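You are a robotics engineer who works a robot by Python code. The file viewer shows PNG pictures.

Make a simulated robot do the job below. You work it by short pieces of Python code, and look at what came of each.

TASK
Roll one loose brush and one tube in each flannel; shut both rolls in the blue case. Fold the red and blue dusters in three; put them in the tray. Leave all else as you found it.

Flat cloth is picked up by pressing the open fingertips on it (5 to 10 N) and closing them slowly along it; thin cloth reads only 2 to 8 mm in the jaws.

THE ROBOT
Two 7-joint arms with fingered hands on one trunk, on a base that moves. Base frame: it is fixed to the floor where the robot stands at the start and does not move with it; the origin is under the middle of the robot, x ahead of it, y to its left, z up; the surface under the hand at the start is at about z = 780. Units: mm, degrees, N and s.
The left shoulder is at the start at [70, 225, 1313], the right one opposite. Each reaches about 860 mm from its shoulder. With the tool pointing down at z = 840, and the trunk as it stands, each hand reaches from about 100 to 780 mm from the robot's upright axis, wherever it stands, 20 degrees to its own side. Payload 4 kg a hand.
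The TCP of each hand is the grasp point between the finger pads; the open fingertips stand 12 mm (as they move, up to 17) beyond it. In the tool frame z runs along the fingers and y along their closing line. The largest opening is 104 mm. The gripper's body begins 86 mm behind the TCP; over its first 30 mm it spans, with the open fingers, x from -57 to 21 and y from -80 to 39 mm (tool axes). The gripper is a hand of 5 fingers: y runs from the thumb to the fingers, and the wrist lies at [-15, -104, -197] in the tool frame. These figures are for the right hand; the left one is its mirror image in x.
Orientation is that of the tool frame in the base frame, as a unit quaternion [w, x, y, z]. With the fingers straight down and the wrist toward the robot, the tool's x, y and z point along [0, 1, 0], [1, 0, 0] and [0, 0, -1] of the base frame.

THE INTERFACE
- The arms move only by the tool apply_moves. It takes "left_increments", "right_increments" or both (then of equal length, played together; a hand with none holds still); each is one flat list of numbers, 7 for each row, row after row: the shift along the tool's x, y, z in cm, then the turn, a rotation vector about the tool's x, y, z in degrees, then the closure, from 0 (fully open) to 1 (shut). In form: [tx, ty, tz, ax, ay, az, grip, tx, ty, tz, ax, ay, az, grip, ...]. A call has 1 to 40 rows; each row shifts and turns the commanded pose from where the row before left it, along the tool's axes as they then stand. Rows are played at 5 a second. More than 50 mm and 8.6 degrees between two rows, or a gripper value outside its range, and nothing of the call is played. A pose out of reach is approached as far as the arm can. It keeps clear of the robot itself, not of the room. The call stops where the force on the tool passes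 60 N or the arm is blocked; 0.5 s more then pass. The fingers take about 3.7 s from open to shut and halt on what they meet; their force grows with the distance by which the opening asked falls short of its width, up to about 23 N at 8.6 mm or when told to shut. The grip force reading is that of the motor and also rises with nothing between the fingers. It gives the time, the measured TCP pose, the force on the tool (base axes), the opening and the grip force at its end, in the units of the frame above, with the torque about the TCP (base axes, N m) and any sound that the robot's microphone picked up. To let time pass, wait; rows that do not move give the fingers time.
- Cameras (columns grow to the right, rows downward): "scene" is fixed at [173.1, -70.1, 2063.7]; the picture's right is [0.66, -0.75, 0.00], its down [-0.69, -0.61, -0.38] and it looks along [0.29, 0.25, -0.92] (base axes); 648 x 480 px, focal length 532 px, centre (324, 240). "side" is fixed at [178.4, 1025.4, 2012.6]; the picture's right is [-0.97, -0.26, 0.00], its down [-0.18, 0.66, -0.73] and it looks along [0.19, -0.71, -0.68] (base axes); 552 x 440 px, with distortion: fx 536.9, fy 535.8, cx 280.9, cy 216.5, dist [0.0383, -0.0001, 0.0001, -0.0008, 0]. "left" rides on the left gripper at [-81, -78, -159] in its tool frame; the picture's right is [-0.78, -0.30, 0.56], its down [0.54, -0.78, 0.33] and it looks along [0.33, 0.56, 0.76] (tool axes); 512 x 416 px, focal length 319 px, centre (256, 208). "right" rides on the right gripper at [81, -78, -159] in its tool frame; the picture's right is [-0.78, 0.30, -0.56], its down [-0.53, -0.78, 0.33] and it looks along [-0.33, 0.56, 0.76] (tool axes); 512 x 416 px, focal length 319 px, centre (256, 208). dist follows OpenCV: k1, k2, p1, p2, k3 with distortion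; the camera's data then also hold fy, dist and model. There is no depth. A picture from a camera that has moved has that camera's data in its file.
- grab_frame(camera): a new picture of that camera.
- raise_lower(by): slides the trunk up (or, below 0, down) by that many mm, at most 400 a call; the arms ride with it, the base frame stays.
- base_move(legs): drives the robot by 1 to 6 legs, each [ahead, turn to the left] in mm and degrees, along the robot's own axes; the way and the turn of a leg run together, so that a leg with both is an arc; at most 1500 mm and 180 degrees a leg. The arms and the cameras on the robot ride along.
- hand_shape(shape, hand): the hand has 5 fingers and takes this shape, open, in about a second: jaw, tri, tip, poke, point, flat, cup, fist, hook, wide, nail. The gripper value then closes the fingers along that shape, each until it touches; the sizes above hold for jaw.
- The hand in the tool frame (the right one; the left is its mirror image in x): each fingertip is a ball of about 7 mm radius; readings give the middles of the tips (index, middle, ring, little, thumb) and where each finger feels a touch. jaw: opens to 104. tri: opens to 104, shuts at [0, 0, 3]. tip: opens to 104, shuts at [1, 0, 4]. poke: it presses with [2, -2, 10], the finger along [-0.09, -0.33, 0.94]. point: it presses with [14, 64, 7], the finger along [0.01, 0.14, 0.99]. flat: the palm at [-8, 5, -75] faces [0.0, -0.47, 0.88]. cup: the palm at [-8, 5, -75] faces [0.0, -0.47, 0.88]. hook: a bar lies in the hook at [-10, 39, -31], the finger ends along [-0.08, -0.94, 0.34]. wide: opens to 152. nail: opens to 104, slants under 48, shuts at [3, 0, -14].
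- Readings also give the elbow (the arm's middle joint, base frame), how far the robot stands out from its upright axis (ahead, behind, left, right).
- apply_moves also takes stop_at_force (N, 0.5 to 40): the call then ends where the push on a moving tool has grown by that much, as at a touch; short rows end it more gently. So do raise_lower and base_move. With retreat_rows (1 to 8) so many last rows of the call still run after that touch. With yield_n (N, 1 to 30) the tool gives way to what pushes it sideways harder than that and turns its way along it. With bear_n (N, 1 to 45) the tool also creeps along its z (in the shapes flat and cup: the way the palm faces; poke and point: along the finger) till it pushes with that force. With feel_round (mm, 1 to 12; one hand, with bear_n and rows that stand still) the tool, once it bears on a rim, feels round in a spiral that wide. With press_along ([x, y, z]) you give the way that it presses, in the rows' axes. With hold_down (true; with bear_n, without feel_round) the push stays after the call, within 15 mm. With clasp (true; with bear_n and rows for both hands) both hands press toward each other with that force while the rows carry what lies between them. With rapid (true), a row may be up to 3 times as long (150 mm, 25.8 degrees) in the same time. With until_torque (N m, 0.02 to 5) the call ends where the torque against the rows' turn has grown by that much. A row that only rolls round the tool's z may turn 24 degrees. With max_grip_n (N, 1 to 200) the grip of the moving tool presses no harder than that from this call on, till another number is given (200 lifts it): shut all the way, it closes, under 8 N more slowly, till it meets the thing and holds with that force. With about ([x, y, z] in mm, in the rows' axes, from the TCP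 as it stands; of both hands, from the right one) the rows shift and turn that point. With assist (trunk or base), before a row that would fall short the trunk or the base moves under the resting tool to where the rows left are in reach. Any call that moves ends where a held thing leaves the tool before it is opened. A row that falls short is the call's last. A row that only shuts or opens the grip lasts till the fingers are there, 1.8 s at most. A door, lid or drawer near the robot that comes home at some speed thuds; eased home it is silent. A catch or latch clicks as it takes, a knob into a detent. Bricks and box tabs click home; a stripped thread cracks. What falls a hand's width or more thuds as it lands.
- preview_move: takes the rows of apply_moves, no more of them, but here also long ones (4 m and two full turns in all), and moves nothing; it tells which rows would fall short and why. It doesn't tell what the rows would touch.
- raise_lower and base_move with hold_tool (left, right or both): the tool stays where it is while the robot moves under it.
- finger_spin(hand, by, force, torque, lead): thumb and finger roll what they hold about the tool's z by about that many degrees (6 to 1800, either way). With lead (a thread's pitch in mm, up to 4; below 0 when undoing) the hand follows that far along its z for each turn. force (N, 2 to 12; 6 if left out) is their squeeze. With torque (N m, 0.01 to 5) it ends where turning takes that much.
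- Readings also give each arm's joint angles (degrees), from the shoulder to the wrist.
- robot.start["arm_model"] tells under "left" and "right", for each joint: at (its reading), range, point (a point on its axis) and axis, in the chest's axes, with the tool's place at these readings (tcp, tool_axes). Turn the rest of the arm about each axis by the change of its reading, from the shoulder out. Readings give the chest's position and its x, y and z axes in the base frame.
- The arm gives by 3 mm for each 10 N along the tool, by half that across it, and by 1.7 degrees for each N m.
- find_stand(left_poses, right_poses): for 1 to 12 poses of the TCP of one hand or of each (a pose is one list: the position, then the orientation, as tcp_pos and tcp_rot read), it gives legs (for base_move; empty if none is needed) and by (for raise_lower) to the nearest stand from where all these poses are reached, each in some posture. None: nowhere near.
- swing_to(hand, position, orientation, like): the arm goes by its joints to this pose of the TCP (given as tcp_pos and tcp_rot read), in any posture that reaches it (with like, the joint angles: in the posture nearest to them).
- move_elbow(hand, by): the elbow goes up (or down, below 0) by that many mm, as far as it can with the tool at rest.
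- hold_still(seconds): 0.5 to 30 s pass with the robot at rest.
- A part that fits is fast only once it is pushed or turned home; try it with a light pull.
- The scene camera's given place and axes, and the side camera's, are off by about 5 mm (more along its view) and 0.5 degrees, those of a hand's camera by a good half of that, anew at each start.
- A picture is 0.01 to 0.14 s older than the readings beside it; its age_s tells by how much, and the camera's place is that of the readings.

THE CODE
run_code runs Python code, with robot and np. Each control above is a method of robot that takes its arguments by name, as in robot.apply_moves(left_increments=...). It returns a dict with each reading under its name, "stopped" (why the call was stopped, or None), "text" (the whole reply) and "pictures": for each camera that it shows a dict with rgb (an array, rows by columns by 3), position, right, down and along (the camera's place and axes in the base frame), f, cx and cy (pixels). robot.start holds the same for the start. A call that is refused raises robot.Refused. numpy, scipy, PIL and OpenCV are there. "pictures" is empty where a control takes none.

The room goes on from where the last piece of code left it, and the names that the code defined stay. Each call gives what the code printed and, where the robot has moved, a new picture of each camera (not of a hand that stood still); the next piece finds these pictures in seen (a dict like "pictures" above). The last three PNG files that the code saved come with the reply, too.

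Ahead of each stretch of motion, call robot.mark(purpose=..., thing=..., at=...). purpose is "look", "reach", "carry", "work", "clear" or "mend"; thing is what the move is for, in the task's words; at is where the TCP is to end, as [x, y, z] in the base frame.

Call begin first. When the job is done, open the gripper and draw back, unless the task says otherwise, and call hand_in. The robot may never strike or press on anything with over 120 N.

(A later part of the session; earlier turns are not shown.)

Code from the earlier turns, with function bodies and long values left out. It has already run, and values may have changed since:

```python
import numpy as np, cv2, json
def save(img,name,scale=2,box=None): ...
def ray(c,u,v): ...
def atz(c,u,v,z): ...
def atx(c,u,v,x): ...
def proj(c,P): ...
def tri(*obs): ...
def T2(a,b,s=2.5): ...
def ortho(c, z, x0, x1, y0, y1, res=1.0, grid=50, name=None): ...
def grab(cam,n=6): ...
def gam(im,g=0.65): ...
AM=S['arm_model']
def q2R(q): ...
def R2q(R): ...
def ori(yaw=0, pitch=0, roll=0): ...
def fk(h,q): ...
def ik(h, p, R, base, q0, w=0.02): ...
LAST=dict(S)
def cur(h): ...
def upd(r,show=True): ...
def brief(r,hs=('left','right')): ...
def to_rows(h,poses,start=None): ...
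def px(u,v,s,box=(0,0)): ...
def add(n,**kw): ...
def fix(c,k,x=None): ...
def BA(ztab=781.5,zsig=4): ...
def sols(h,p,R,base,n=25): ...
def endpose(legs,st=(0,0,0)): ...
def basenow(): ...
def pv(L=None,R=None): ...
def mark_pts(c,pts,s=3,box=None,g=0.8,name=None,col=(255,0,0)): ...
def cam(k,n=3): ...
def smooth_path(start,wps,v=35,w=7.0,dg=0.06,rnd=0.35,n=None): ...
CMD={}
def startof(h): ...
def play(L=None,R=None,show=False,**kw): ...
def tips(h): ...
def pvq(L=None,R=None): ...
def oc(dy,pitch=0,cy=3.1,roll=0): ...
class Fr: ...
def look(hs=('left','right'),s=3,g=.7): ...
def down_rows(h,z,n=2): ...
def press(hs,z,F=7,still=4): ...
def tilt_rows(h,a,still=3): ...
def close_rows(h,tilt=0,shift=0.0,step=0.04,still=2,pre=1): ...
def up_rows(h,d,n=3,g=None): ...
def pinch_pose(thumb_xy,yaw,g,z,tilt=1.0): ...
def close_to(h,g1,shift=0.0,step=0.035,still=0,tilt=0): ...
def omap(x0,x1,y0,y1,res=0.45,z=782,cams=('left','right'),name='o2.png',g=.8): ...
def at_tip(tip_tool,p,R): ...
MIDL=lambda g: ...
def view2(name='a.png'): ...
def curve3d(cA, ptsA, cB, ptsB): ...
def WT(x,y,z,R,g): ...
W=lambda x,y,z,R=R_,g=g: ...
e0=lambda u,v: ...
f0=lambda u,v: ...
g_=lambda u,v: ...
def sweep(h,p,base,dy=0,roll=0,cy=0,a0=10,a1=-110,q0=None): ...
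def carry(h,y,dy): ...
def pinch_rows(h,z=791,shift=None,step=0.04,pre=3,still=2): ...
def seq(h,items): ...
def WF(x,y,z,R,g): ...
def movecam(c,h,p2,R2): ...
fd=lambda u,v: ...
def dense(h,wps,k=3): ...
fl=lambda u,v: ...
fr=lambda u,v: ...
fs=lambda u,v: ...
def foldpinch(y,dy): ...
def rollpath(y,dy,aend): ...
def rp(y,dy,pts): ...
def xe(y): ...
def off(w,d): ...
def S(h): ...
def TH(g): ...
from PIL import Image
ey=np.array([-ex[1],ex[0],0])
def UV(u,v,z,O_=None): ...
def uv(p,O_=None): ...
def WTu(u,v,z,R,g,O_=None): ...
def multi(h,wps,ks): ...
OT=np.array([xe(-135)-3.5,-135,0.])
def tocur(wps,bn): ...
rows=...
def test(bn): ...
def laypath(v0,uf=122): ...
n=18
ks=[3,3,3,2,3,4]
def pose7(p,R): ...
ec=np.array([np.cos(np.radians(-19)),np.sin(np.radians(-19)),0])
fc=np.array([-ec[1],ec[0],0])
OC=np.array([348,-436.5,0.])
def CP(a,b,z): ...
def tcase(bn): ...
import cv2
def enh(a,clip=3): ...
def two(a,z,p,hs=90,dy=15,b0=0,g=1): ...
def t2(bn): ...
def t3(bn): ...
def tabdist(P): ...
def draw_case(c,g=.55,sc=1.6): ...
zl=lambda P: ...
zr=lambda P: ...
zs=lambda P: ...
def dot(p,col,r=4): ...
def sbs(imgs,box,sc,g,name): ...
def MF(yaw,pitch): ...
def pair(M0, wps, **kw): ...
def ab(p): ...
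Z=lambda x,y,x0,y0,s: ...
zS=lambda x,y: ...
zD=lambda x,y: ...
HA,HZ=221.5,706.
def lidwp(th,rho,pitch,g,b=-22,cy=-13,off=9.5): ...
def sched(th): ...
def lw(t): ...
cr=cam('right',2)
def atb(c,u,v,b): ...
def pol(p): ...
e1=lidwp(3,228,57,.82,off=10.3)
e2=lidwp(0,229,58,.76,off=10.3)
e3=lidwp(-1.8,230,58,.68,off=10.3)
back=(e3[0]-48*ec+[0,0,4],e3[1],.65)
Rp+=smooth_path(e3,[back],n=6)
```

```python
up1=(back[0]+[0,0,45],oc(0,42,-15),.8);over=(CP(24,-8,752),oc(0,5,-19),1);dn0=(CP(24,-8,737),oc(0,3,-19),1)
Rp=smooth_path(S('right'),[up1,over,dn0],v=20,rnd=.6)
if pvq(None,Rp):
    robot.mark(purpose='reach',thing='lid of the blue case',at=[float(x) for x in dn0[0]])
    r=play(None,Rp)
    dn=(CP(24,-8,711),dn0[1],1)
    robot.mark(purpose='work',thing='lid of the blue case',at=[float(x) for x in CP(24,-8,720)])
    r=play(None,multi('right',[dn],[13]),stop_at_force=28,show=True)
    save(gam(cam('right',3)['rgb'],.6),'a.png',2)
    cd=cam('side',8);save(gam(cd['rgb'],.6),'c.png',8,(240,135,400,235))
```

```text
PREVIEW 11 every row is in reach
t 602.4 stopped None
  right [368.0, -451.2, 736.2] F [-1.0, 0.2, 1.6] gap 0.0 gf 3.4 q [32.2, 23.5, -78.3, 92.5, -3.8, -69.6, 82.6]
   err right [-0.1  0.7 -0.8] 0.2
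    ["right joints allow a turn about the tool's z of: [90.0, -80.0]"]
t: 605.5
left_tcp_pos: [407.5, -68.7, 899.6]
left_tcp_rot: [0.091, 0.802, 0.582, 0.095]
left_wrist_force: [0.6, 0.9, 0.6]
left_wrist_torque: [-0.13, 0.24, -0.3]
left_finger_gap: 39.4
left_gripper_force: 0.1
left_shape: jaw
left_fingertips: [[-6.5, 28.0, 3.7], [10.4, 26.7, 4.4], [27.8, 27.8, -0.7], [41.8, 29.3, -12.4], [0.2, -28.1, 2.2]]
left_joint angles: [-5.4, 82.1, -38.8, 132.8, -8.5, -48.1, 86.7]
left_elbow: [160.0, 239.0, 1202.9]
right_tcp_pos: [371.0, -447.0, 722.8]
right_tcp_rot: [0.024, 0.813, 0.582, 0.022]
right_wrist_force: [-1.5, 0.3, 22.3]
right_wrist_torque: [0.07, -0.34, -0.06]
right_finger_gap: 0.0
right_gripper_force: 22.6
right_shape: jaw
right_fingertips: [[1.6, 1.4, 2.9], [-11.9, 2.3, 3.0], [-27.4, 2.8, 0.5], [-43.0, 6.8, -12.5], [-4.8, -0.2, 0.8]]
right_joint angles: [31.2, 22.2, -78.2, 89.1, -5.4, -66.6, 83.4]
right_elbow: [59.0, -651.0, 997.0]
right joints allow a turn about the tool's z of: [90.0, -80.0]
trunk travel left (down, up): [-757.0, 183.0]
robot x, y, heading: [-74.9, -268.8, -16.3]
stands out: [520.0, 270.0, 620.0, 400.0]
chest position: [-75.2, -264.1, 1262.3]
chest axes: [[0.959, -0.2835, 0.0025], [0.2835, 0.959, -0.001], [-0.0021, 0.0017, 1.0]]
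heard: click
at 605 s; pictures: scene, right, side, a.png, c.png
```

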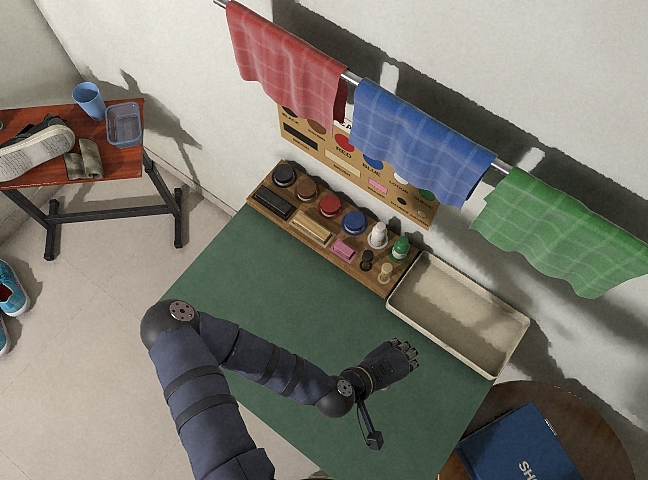

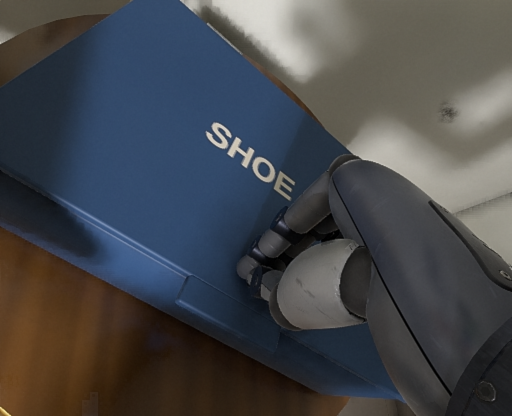

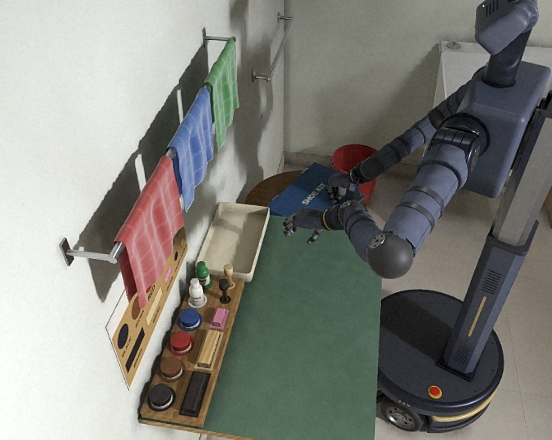

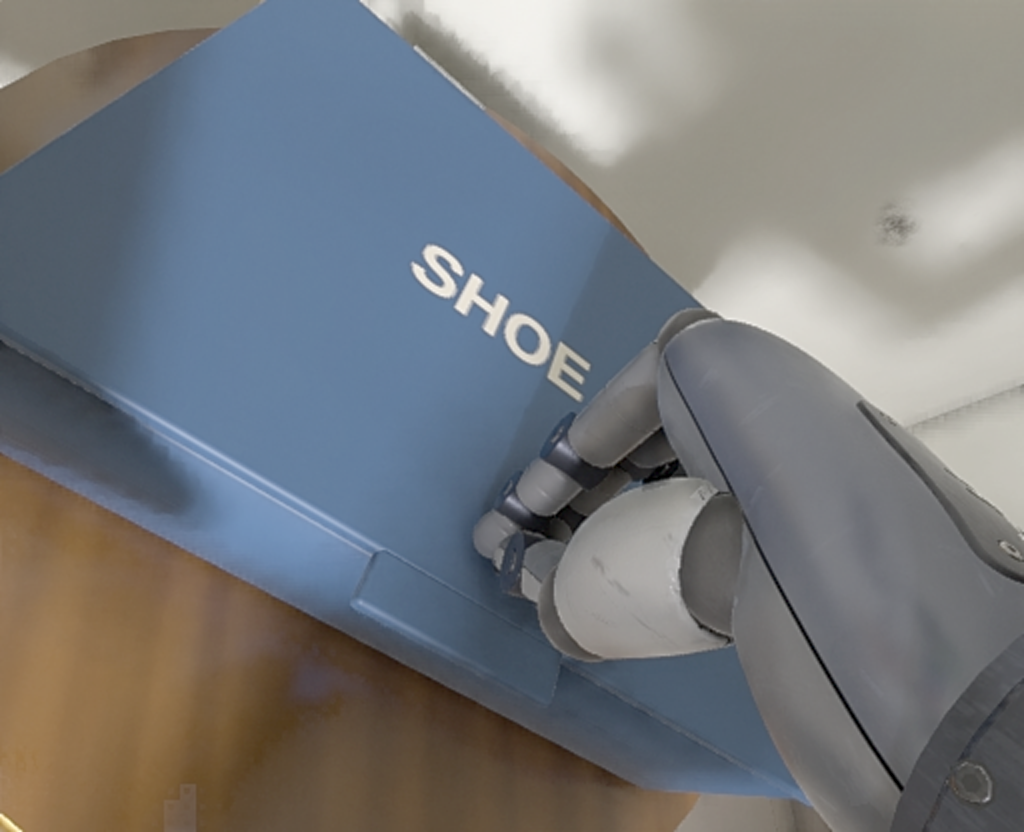

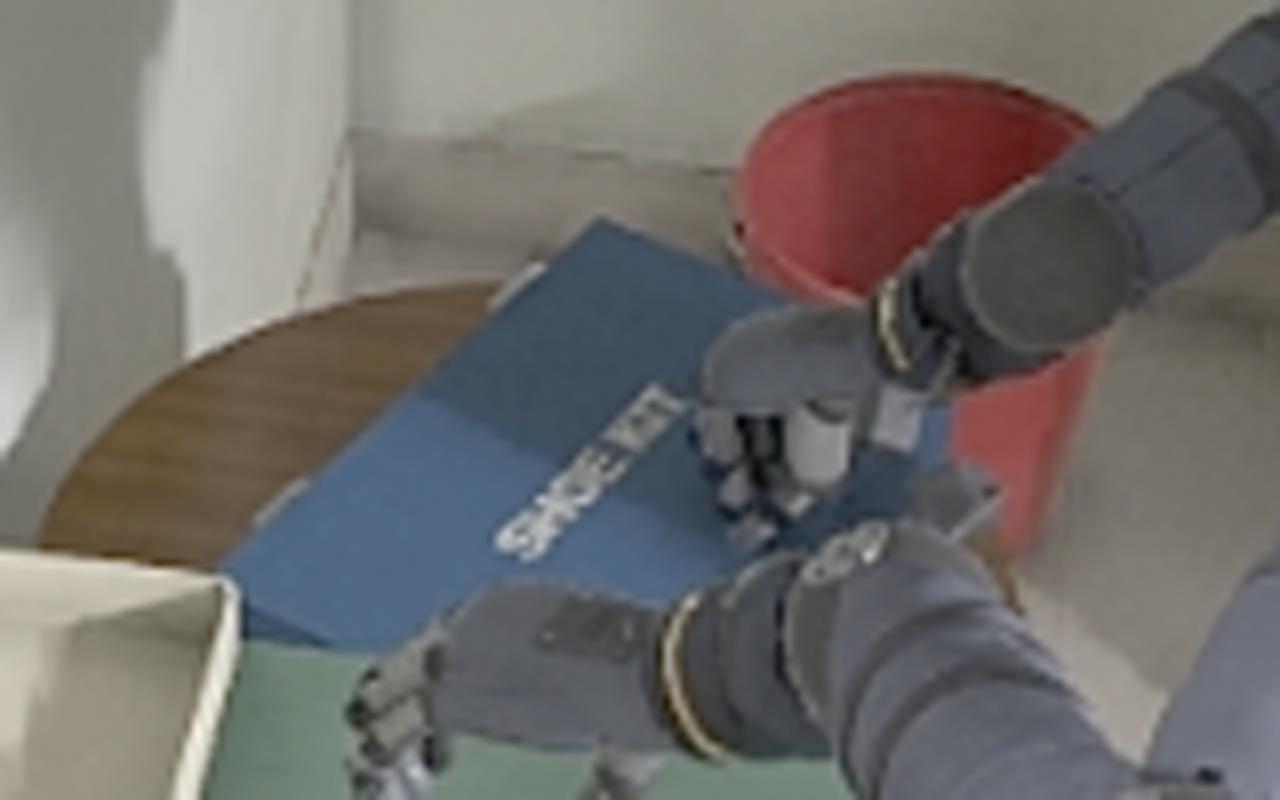

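```python
CMD.clear()
p,R0,_=S('right')
w=(np.array([385,-400,900.]),oc(10,20,-14),.7)
Rp=smooth_path(S('right'),[(p+[0,0,45],R0,.95),w],v=25,rnd=.5)
if pvq(None,Rp):
    robot.mark(purpose='clear',thing='lid of the blue case',at=[float(x) for x in w[0]])
    r=play(None,Rp)
    cd=cam('side',12);cs=cam('scene',12)
    save(gam(cd['rgb'],.6),'c.png',8,(240,135,400,235))
    save(gam(cd['rgb'],.8),'a.png',4,(50,20,260,330));save(gam(cs['rgb'],.8),'b.png',4,(205,0,520,225))
```

```text
PREVIEW 9 every row is in reach
t 607.8 stopped None
  right [384.6, -403.4, 887.0] F [-1.0, 0.1, -1.2] gap 31.9 gf 0.1 q [40.6, 25.1, -81.7, 114.4, -10.5, -79.9, 73.3]
   err right [ -0.4  -3.4 -13. ] 0.8
    ["right joints allow a turn about the tool's z of: [70.0, -80.0]"]
at 608 s; pictures: scene, right, side, c.png, a.png, b.png
```

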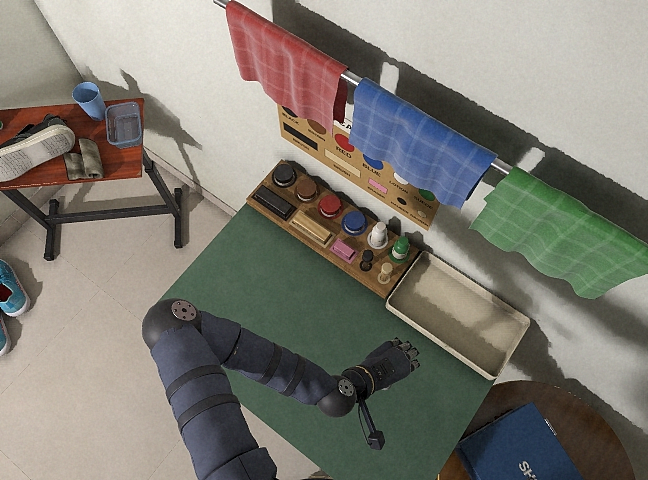

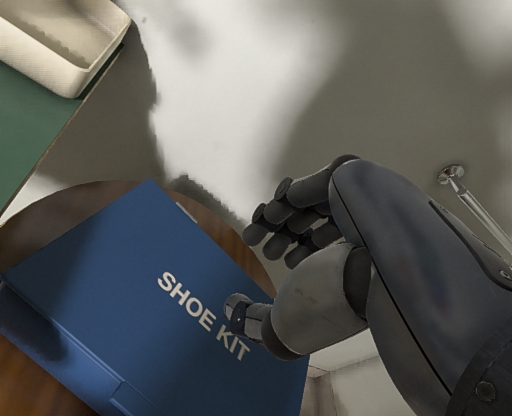

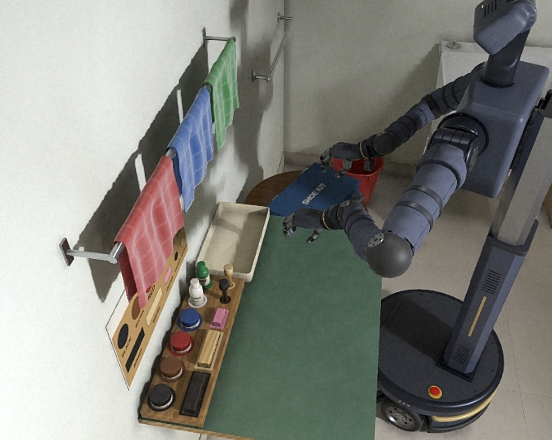

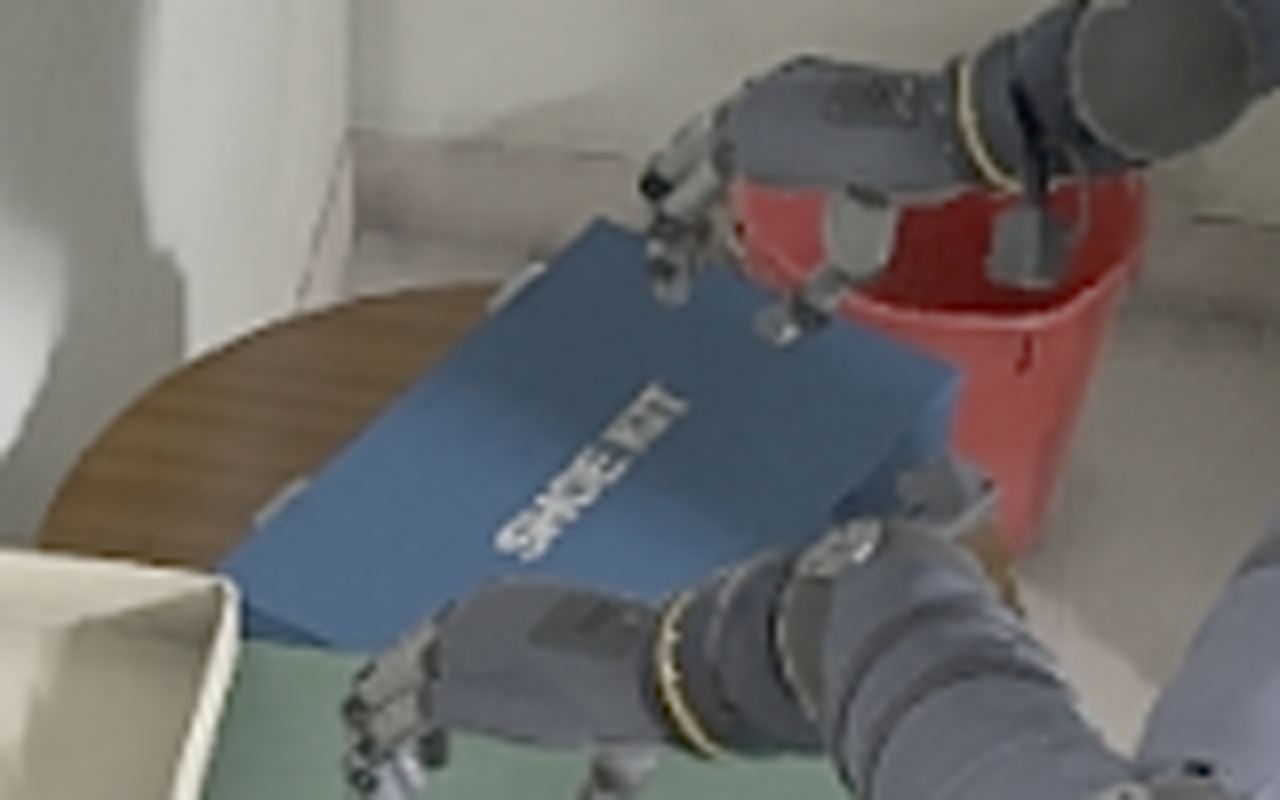

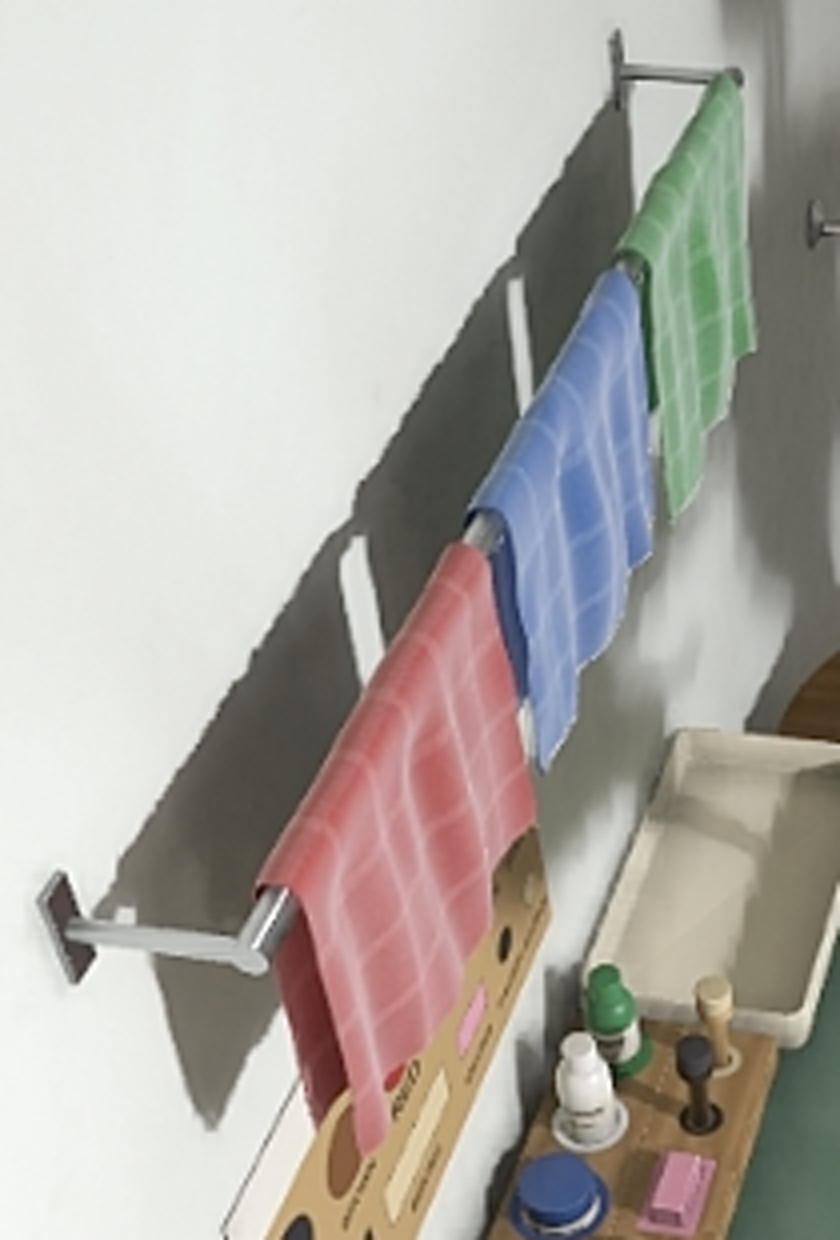

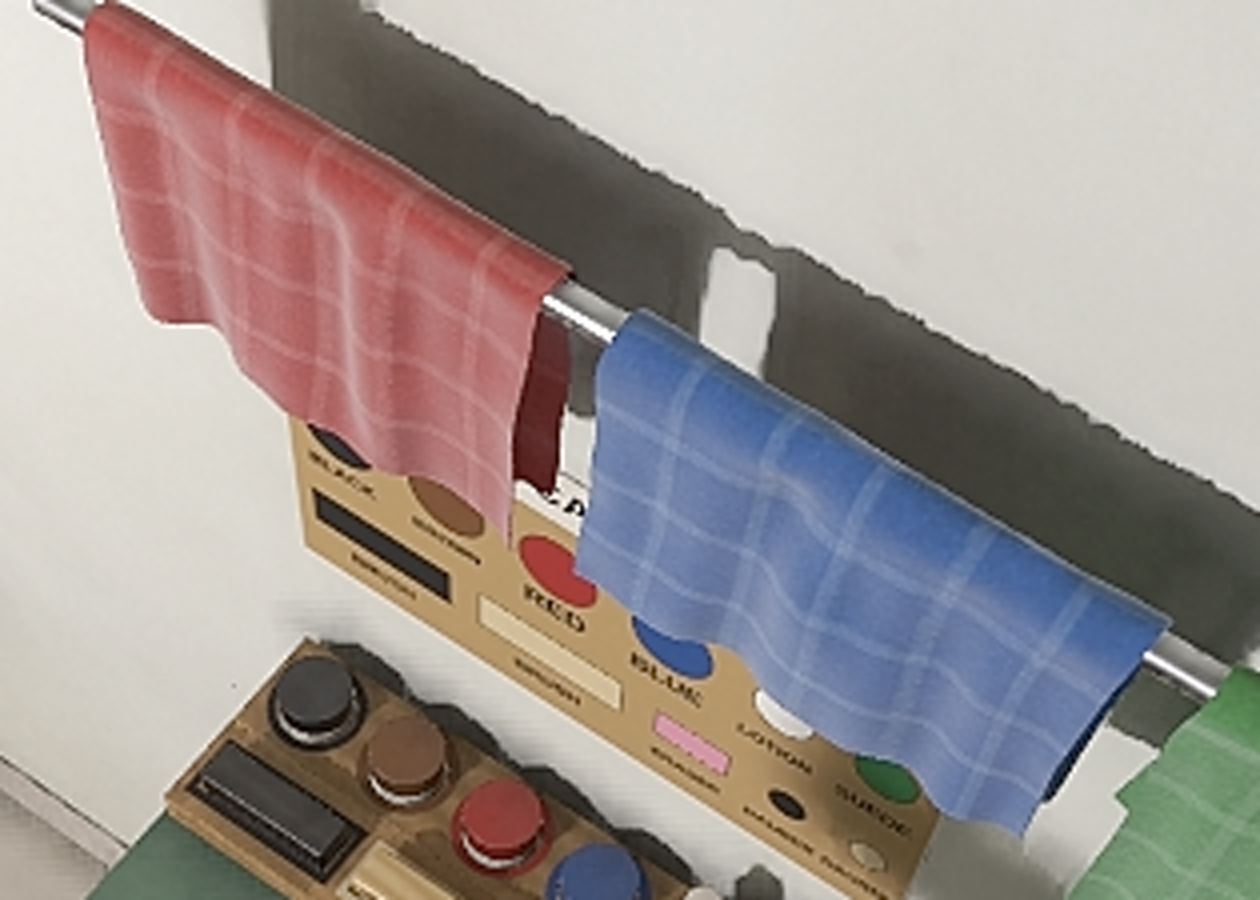

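```python
CMD.clear()
zS=lambda x,y:Z(x,y,205,0,4);zD=lambda x,y:Z(x,y,50,20,4)
for nm,s,d in [('blue FL',(575,570),(541,772)),('blue FR',(1022,838),(652,550)),('red FL',(143,303),(365,1157)),('red FR',(511,550),(537,822)),('red top L',(100,5),(268,885)),('red top R',(560,272),(460,543)),('blue top L',(635,312),(480,508)),('blue top R',(1162,625),(620,268))]:
    p,e=tri((cs,*zS(*s)),(cd,*zD(*d)));print(nm,np.round(p),uv(p,OT),e)
print('blue hem',[tuple(uv(p,OT).astype(int).tolist()) for p,e in curve3d(cs,[zS(*x) for x in [(575,570),(620,610),(665,638),(720,645),(755,690),(800,738),(850,755),(905,775),(945,812),(985,822),(1022,838)]],cd,[zD(*x) for x in [(541,772),(560,745),(577,718),(578,680),(590,660),(612,642),(627,600),(628,572),(645,562),(652,550)]])])
print('red hem',[tuple(uv(p,OT).astype(int).tolist()) for p,e in curve3d(cs,[zS(*x) for x in [(143,303),(160,322),(212,325),(240,368),(290,413),(345,432),(375,468),(440,478),(480,510),(511,550)]],cd,[zD(*x) for x in [(365,1157),(385,1140),(390,1110),(385,1075),(430,1065),(460,1030),(462,975),(492,930),(490,870),(515,845),(537,822)]])])
def atv(c,u,v,v0):
    o,d=ray(c,u,v);t=(v0-(o-OT)@ey)/(d@ey);return o+t*d
print('back corners: blue R',uv(atv(cs,*zS(1047,802),195),OT),'red R',uv(atv(cs,*zS(557,490),452),OT),'blue L',uv(atv(cd,*zD(522,700),410),OT),'red L',uv(atv(cd,*zD(318,1130),675),OT))
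save(gam(cs['rgb'],.8),'b.png',6,(375,235,545,395));save(gam(cd['rgb'],.8),'a.png',9,(185,190,285,295))
```

```text
blue FL [ 602.  247. 1224.] [ 470.  343. 1224.] [0.0, 0.0]
blue FR [ 629.   18. 1208.] [ 478.  113. 1208.] [5.7, 5.7]
red FL [ 583.  504. 1217.] [ 473.  601. 1217.] [0.3, 0.3]
red FR [ 594.  278. 1218.] [ 464.  375. 1218.] [0.8, 0.8]
red top L [ 593.  503. 1391.] [ 483.  599. 1391.] [0.3, 0.3]
red top R [ 611.  272. 1394.] [ 481.  367. 1394.] [0.0, 0.0]
blue top L [ 616.  239. 1392.] [ 484.  334. 1392.] [0.9, 0.9]
blue top R [ 630.   10. 1398.] [ 477.  105. 1398.] [1.4, 1.4]
blue hem [(470, 343, 1224), (460, 312, 1234), (483, 299, 1192), (441, 253, 1288), (481, 249, 1199), (508, 231, 1134), (499, 202, 1162), (467, 167, 1232), (480, 147, 1199), (485, 130, 1200), (492, 114, 1188)]
red hem [(473, 601, 1218), (472, 590, 1212), (420, 498, 1328), (484, 553, 1193), (506, 545, 1140), (456, 462, 1246), (477, 464, 1193), (473, 421, 1225), (479, 403, 1210), (554, 437, 1055)]
back corners: blue R [1302.  195. -151.] red R [ 620.  452. 1022.] blue L [ 445.  410. 1336.] red L [ 443.  675. 1336.]
at 608 s; pictures: b.png, a.png
```

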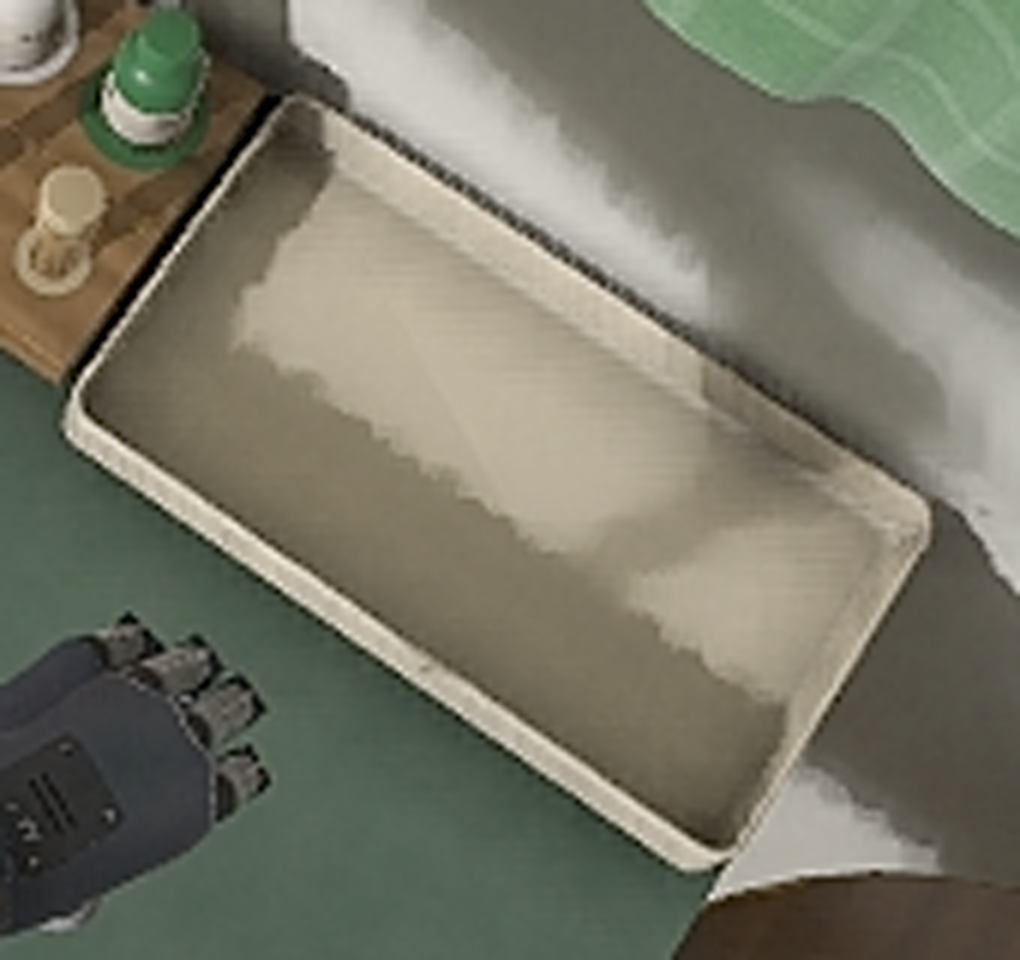

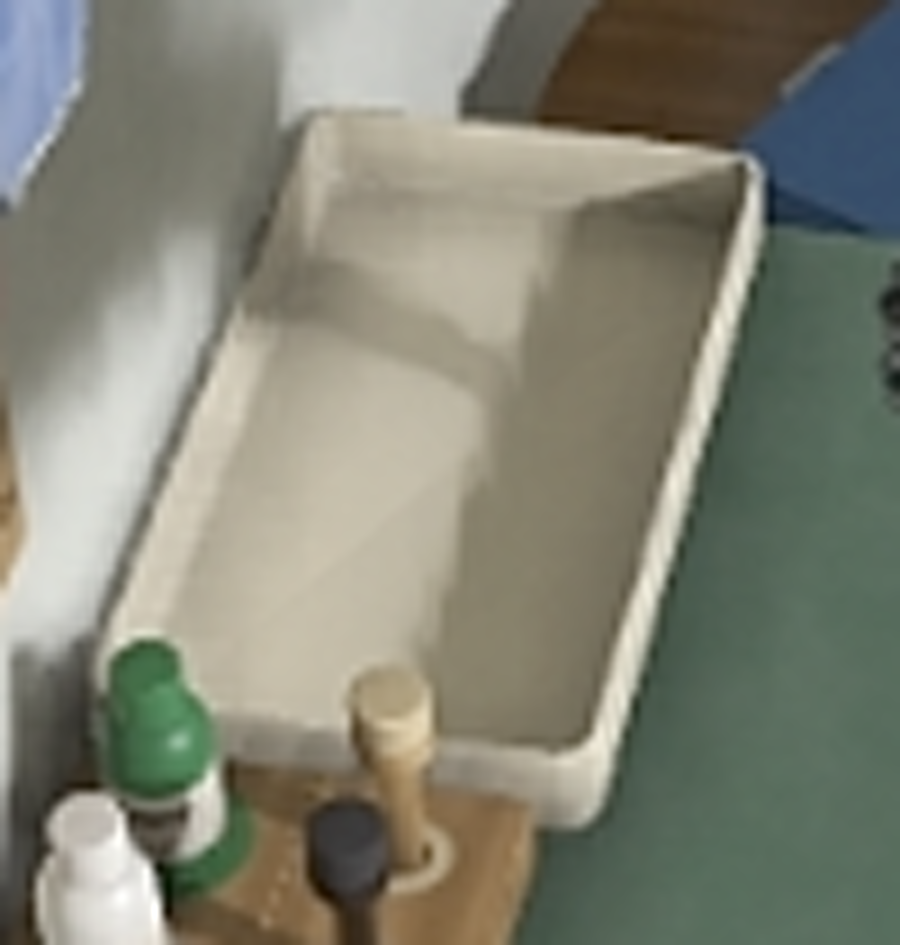

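```python
for v0 in (105,113): print('blue back R',uv(atv(cs,*zS(1047,802),v0),OT))
for v0 in (367,375): print('red back R',uv(atv(cs,*zS(557,490),v0),OT))
for v0 in (334,343): print('blue back L',uv(atv(cd,*zD(522,700),v0),OT))
for v0 in (593,601): print('red back L',uv(atv(cd,*zD(318,1130),v0),OT))
tS=lambda x,y:Z(x,y,375,235,6);tD=lambda x,y:Z(x,y,185,190,9)
for nm,s,d in [('near left',(80,405),(590,750)),('near right',(722,855),(752,162)),('far right',(925,510),(312,117)),('far left',(293,98),(103,680))]:
    p,e=tri((cs,*tS(*s)),(cd,*tD(*d)));print(nm,np.round(p),uv(p,OT),e)
print('floor far right',uv(tri((cs,*tS(885,545)),(cd,*tD(335,195)))[0],OT))
print('near bottom',uv(atz(cs,*tS(70,440),780),OT),uv(atz(cs,*tS(690,872),780),OT))
for h in ('left','right'): print(h,np.round(AM[h]['point'][0]),np.round(AM[h]['point'][3]),np.round(AM[h]['point'][5]),AM[h]['range'])
```

```text
blue back R [ 430.  105. 1337.]
blue back R [ 508.  113. 1205.]
red back R [ 488.  367. 1245.]
red back R [ 501.  375. 1224.]
blue back L [ 478.  334. 1267.]
blue back L [ 474.  343. 1275.]
red back L [ 499.  593. 1221.]
red back L [ 493.  601. 1232.]
near left [535.  44. 821.] [386. 147. 821.] [1.3, 1.3]
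near right [ 561. -245.  821.] [ 387. -144.  821.] [0.5, 0.5]
far right [ 726. -230.  818.] [ 553. -143.  818.] [2.0, 2.0]
far left [695.  60. 826.] [547. 149. 826.] [0.8, 0.8]
floor far right [ 547. -143.  779.]
near bottom [386. 145. 780.] [ 386. -144.  780.]
left [ 70. 155.   0.] [ 39. 485. 202.] [233. 300. 359.] [[-66.0, 170.0], [-23.0, 147.0], [-147.0, 147.0], [2.0, 144.0], [-164.0, 164.0], [-115.0, 115.0], [-172.0, 172.0]]
right [  70. -155.    0.] [ 334. -418.   50.] [ 394. -115.   15.] [[-66.0, 170.0], [-23.0, 147.0], [-147.0, 147.0], [2.0, 144.0], [-164.0, 164.0], [-115.0, 115.0], [-172.0, 172.0]]
at 608 s; pictures: none, as the robot has not moved
```

```python
def stand(u,v,dh,cz): p=UV(u,v,0,OT);return (p[0],p[1],4.9+dh,cz)
def tw(u,z,p,vc,hs=95,dy=10,g=1): return (UV(u,vc+hs,z,OT),oc(-dy,p,4.9),g),(UV(u,vc-hs,z,OT),oc(dy,p,4.9),g)
def trace(bs,seq,q0=None,step=1):
    out={}
    for i,h in enumerate(('left','right')):
        q=np.array(LAST[h+'_joint angles']) if q0 is None else q0[h]
        for k,w in enumerate(seq):
            q,e,pts=ik(h,w[i][0],w[i][1],bs,q)
            if k%step==0 or k==len(seq)-1: print(h,k,np.round(q).astype(int).tolist(),round(e,1),'elbow',uv(pts[3],OT),'wrist',uv(pts[5],OT))
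        out[h]=q
    return out
def aboutwrist(uw,zw,p):
    t=np.radians(p);return uw+197*np.sin(t)+104*np.cos(t), zw-197*np.cos(t)+104*np.sin(t)
for cz in (1262,1150):
    bs=stand(-200,228,0,cz);print(bs)
    seq=[tw(*aboutwrist(np.interp(p,[20,90,135],[170,200,404]),np.interp(p,[20,135],[1030,1020]),p),p,228) for p in np.linspace(20,135,24)]
    trace(bs,seq,step=4)
```

```text
(np.float64(-55.634117713501055), np.float64(75.08334290405315), 4.9, 1262)
left 0 [27, 33, -58, 112, -8, -64, 58] 0.0 elbow [   8.  618. 1011.] wrist [ 173.  356. 1031.]
left 4 [26, 32, -56, 110, -29, -56, 65] 0.0 elbow [   8.  613. 1008.] wrist [ 181.  356. 1031.]
left 8 [25, 30, -54, 109, -53, -50, 76] 0.0 elbow [   6.  606. 1003.] wrist [ 189.  356. 1030.]
left 12 [27, 30, -55, 107, -79, -50, 92] 0.0 elbow [  12.  605. 1005.] wrist [ 196.  356. 1028.]
left 16 [35, 29, -58, 97, -101, -58, 110] 0.0 elbow [  48.  596. 1023.] wrist [ 244.  356. 1027.]
left 20 [47, 22, -62, 76, -118, -72, 127] 0.0 elbow [ 103.  561. 1054.] wrist [ 334.  356. 1024.]
left 23 [55, 14, -64, 53, -127, -89, 138] 0.0 elbow [ 140.  514. 1082.] wrist [ 401.  356. 1022.]
right 0 [43, 38, -78, 112, -6, -66, 74] 0.0 elbow [  57. -186. 1066.] wrist [ 173.  100. 1031.]
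right 4 [42, 38, -77, 110, -27, -63, 81] 0.0 elbow [  58. -183. 1064.] wrist [ 181.  100. 1031.]
right 8 [43, 37, -76, 109, -49, -63, 89] 0.0 elbow [  59. -180. 1063.] wrist [ 189.  100. 1030.]
right 12 [44, 37, -77, 107, -71, -66, 97] 0.0 elbow [  64. -179. 1065.] wrist [ 196.  100. 1028.]
right 16 [49, 34, -78, 97, -89, -71, 108] 0.0 elbow [  87. -163. 1077.] wrist [ 244.  100. 1027.]
right 20 [56, 25, -79, 76, -105, -82, 123] 0.0 elbow [ 127. -121. 1095.] wrist [ 334.  100. 1024.]
right 23 [61, 16, -80, 53, -113, -95, 135] 0.0 elbow [ 155.  -68. 1111.] wrist [ 401.  100. 1022.]
(np.float64(-55.634117713501055), np.float64(75.08334290405315), 4.9, 1150)
left 0 [38, 34, -55, 123, 5, -80, 53] 0.0 elbow [ 53. 625. 935.] wrist [ 173.  356. 1031.]
left 4 [39, 34, -55, 122, -12, -69, 56] 0.0 elbow [ 56. 625. 938.] wrist [ 181.  356. 1031.]
left 8 [39, 34, -55, 120, -32, -60, 62] 0.0 elbow [ 57. 621. 936.] wrist [ 189.  356. 1030.]
left 12 [39, 33, -53, 119, -55, -54, 73] 0.0 elbow [ 58. 617. 933.] wrist [ 196.  356. 1028.]
left 16 [44, 31, -54, 109, -82, -51, 93] 0.0 elbow [ 80. 607. 946.] wrist [ 244.  356. 1027.]
left 20 [55, 26, -60, 87, -106, -61, 118] 0.0 elbow [125. 582. 984.] wrist [ 334.  356. 1024.]
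left 23 [63, 19, -64, 67, -119, -76, 131] 0.0 elbow [ 156.  546. 1012.] wrist [ 401.  356. 1022.]
right 0 [51, 40, -70, 123, 9, -78, 66] 0.0 elbow [  81. -193.  989.] wrist [ 173.  100. 1031.]
right 4 [52, 39, -71, 122, -10, -72, 69] 0.0 elbow [  84. -192.  991.] wrist [ 181.  100. 1031.]
right 8 [52, 39, -70, 120, -31, -67, 74] 0.0 elbow [  86. -190.  991.] wrist [ 189.  100. 1030.]
right 12 [52, 39, -70, 119, -53, -65, 82] 0.0 elbow [  88. -189.  991.] wrist [ 196.  100. 1028.]
right 16 [56, 36, -71, 109, -75, -64, 96] 0.0 elbow [ 105. -176. 1002.] wrist [ 244.  100. 1027.]
right 20 [64, 29, -74, 87, -97, -70, 116] 0.0 elbow [ 139. -142. 1024.] wrist [ 334.  100. 1024.]
right 23 [69, 22, -76, 67, -109, -82, 129] 0.0 elbow [ 165. -100. 1042.] wrist [ 401.  100. 1022.]
at 608 s; pictures: none, as the robot has not moved
```

```python
pics={}
for k,v in list(globals().items()):
    if isinstance(v,dict):
        if 'rgb' in v: pics[k]=v
        else:
            for k2,v2 in v.items():
                if isinstance(v2,dict) and 'rgb' in v2: pics[k+'.'+str(k2)]=v2
                elif isinstance(v2,dict):
                    for k3,v3 in v2.items():
                        if isinstance(v3,dict) and 'rgb' in v3: pics[k+'.'+str(k2)+'.'+str(k3)]=v3
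pics['start.l']=robot.start['pictures']['left'];pics['start.r']=robot.start['pictures']['right']
hp={k:v for k,v in pics.items() if v['rgb'].shape[0]==416}
for k,v in hp.items(): print(k,np.round(v['position']),np.round(v['along'],2))
ks=list(hp);n=len(ks)
rows=[np.hstack([cv2.putText(cv2.resize(gam(hp[k]['rgb'],.7),(384,312)),k,(5,20),0,.6,(255,255,0),2) for k in (ks+ks[:4])[i:i+4]]) for i in range(0,n,4)]
Image.fromarray(np.vstack(rows)).save('a.png')
```

```text
Traceback (most recent call last):
  File "code232", line 6, in <module>
    for k2,v2 in v.items():
                 ~~~~~~~^^
RuntimeError: dictionary changed size during iteration
at 608 s; pictures: none, as the robot has not moved
```

```python
del pics
def _collect():
    out={}
    for k,v in list(globals().items()):
        if isinstance(v,dict) and not k.startswith('__'):
            if 'rgb' in v: out[k]=v
            else:
                for k2,v2 in list(v.items()):
                    if isinstance(v2,dict) and 'rgb' in v2: out[k+'.'+str(k2)]=v2
    out['start.l']=robot.start['pictures']['left'];out['start.r']=robot.start['pictures']['right']
    return {k:v for k,v in out.items() if v['rgb'].shape[0]==416}
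hp=_collect()
for k,v in hp.items(): print(k,np.round(v['position']),np.round(v['along'],2))
ks=list(hp);n=len(ks)
rows=[np.hstack([cv2.putText(cv2.resize(gam(hp[k]['rgb'],.7),(384,312)),k,(5,20),0,.6,(255,255,0),2) for k in (ks+ks[:4])[i:i+4]]) for i in range(0,n,4)]
Image.fromarray(np.vstack(rows)).save('a.png')
```

```text
seen.right [ 267. -305. 1007.] [ 0.7 -0.4 -0.5]
seen.left [ 272. -116. 1028.] [ 0.8  0.1 -0.6]
v.seen.right [ 267. -305. 1007.] [ 0.7 -0.4 -0.5]
v.seen.left [ 272. -116. 1028.] [ 0.8  0.1 -0.6]
v.A0.left [ 260.  206. 1633.] [ 0.6  0.3 -0.8]
v.A0.right [ 421.  -20. 1290.] [ 0.6 -0.3 -0.8]
v.LAST.pictures.right [ 421.  -20. 1290.] [ 0.6 -0.3 -0.8]
v.LAST.pictures.left [ 260.  206. 1633.] [ 0.6  0.3 -0.8]
v.c [ 223. -115.  982.] [ 0.6 -0.2 -0.8]
v.A1.left [ 108.  317. 1632.] [ 0.5  0.4 -0.8]
v.A1.right [ 284.  104. 1290.] [ 0.6 -0.3 -0.8]
v.B1.left [ 95. 356. 971.] [ 0.6  0.2 -0.8]
v.B1.right [ 97. 301. 973.] [ 0.6 -0.1 -0.8]
v.C0 [ 189.  367. 1031.] [ 0.6  0.3 -0.8]
v.C1.left [ 95. 246. 984.] [ 0.7  0.3 -0.7]
v.C1.right [ 269.  244. 1046.] [ 0.5 -0.2 -0.8]
v.C2.left [141. 258. 963.] [ 0.7  0.3 -0.7]
v.C2.right [ 269.  244. 1046.] [ 0.5 -0.2 -0.8]
v.D0.left [ 192.  260. 1012.] [ 0.6  0.3 -0.7]
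v.D0.right [ 269.  244. 1046.] [ 0.5 -0.2 -0.8]
v.D1.left [108. 431. 997.] [ 0.8  0.1 -0.6]
v.D1.right [ 87. 340. 915.] [ 0.9 -0.2 -0.4]
v.E1.left [ 84. 376. 959.] [ 0.8  0.3 -0.5]
v.E1.right [ 196.  183. 1042.] [ 0.6 -0.2 -0.8]
v.CL [270. 257. 991.] [ 0.6  0.3 -0.8]
v.CR [100. 180. 959.] [ 0.9 -0.  -0.5]
v.cr [ 290. -369.  962.] [ 0.8 -0.5 -0.3]
v.cl [ 354. -410.  931.] [ 0.6  0.  -0.8]
v.cl0 [219. -46. 990.] [ 0.6  0.3 -0.8]
v.cr0 [ 223. -116.  995.] [ 0.6 -0.2 -0.8]
A0.left [ 260.  206. 1633.] [ 0.6  0.3 -0.8]
A0.right [ 421.  -20. 1290.] [ 0.6 -0.3 -0.8]
c [ 223. -115.  982.] [ 0.6 -0.2 -0.8]
A1.left [ 108.  317. 1632.] [ 0.5  0.4 -0.8]
A1.right [ 284.  104. 1290.] [ 0.6 -0.3 -0.8]
B1.left [ 95. 356. 971.] [ 0.6  0.2 -0.8]
B1.right [ 97. 301. 973.] [ 0.6 -0.1 -0.8]
C0 [ 189.  367. 1031.] [ 0.6  0.3 -0.8]
C1.left [ 95. 246. 984.] [ 0.7  0.3 -0.7]
C1.right [ 269.  244. 1046.] [ 0.5 -0.2 -0.8]
C2.left [141. 258. 963.] [ 0.7  0.3 -0.7]
C2.right [ 269.  244. 1046.] [ 0.5 -0.2 -0.8]
D0.left [ 192.  260. 1012.] [ 0.6  0.3 -0.7]
D0.right [ 269.  244. 1046.] [ 0.5 -0.2 -0.8]
D1.left [108. 431. 997.] [ 0.8  0.1 -0.6]
D1.right [ 87. 340. 915.] [ 0.9 -0.2 -0.4]
E1.left [ 84. 376. 959.] [ 0.8  0.3 -0.5]
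E1.right [ 196.  183. 1042.] [ 0.6 -0.2 -0.8]
CL [270. 257. 991.] [ 0.6  0.3 -0.8]
CR [100. 180. 959.] [ 0.9 -0.  -0.5]
cr [ 290. -369.  962.] [ 0.8 -0.5 -0.3]
cl [ 354. -410.  931.] [ 0.6  0.  -0.8]
cl0 [219. -46. 990.] [ 0.6  0.3 -0.8]
cr0 [ 223. -116.  995.] [ 0.6 -0.2 -0.8]
start.l [ 260.  206. 1633.] [ 0.6  0.3 -0.8]
start.r [ 421.  -20. 1290.] [ 0.6 -0.3 -0.8]
at 608 s; pictures: none, as the robot has not moved
```

```python
ks=['A1.left','A1.right','D1.right','CR','E1.left','B1.left']
rows=[np.hstack([cv2.putText(gam(hp[k]['rgb'],.7).copy(),k,(5,20),0,.6,(255,255,0),2) for k in ks[i:i+3]]) for i in (0,3)]
Image.fromarray(np.vstack(rows)).save('a.png')
```

```text
at 608 s; pictures: a.png
```

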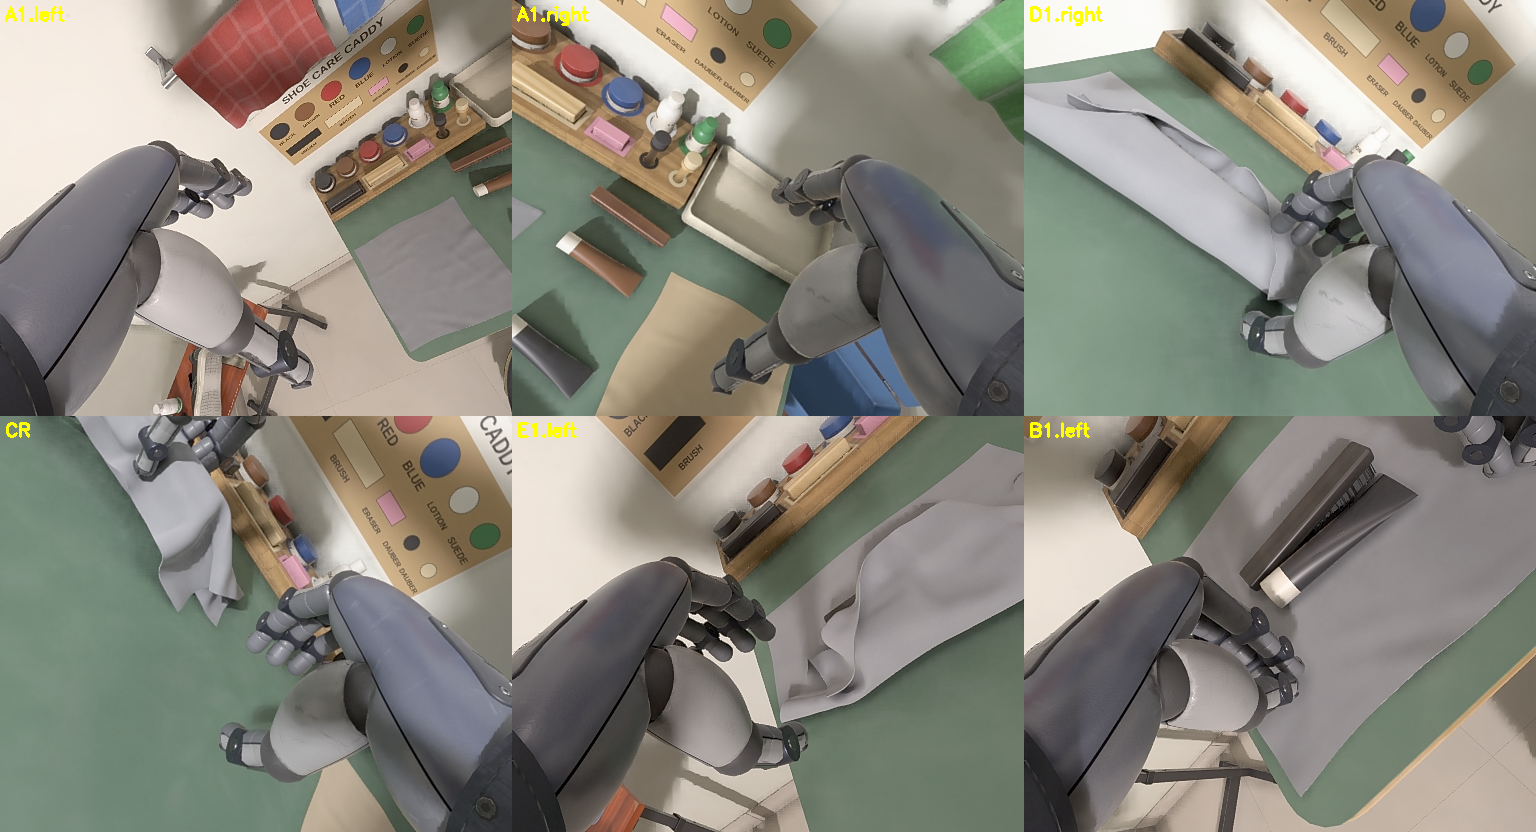

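```python
def legs_to(u,v,dh,back=False):
    bx,by,bh=LAST['robot x, y, heading'];p=UV(u,v,0,OT)
    a=np.degrees(np.arctan2(p[1]-by,p[0]-bx));d=np.hypot(p[0]-bx,p[1]-by)
    if back: a-=180;d=-d
    wr=lambda x:(x+180)%360-180
    return [[0,float(wr(a-bh))],[float(d),0],[0,float(wr(4.9+dh-a))]]
lg=legs_to(-205,245,-1,True);print(lg)
robot.mark(purpose='reach',thing='blue duster',at=[float(x) for x in UV(470,133,1237,OT)])
r=robot.base_move(legs=lg);upd(r);CMD.clear();print(uv(np.array(basenow()[:2]+(0,)),OT))
```

```text
[[0, -75.73919217163257], [-360.6225030446274, 0], [0, 95.93919217163256]]
t: 617.2
left_tcp_pos: [330.3, 438.2, 899.1]
left_tcp_rot: [0.073, 0.69, 0.712, 0.108]
left_wrist_force: [0.8, 3.0, -0.6]
left_wrist_torque: [-0.44, 0.21, -0.4]
left_finger_gap: 39.4
left_gripper_force: 0.1
left_shape: jaw
left_fingertips: [[-6.5, 28.0, 3.7], [10.4, 26.7, 4.4], [27.8, 27.8, -0.7], [41.8, 29.3, -12.4], [0.2, -28.1, 2.2]]
left_joint angles: [-5.4, 82.0, -38.6, 133.1, -8.2, -48.7, 86.8]
left_elbow: [-7.0, 646.0, 1202.0]
right_tcp_pos: [417.9, 115.5, 886.5]
right_tcp_rot: [0.124, 0.598, 0.784, 0.111]
right_wrist_force: [-0.1, 1.6, 1.0]
right_wrist_torque: [-0.18, 0.18, -0.09]
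right_finger_gap: 31.9
right_gripper_force: 0.1
right_shape: jaw
right_fingertips: [[5.8, 23.5, 4.5], [-11.1, 22.0, 2.9], [-28.1, 22.6, 1.3], [-41.9, 24.5, -12.0], [-0.2, -22.5, 1.5]]
right_joint angles: [40.6, 25.1, -81.6, 114.3, -10.4, -79.8, 73.0]
right_elbow: [230.0, -240.0, 1030.0]
trunk travel left (down, up): [-756.0, 184.0]
robot x, y, heading: [-59.3, 95.7, 2.9]
stands out: [530.0, 270.0, 620.0, 410.0]
chest position: [-59.1, 93.4, 1261.3]
chest axes: [[0.9987, 0.0511, 0.0], [-0.0511, 0.9987, -0.0004], [0.0, 0.0004, 1.0]]
[-202.  247.    0.]
at 617 s; pictures: scene, right, left, side
```

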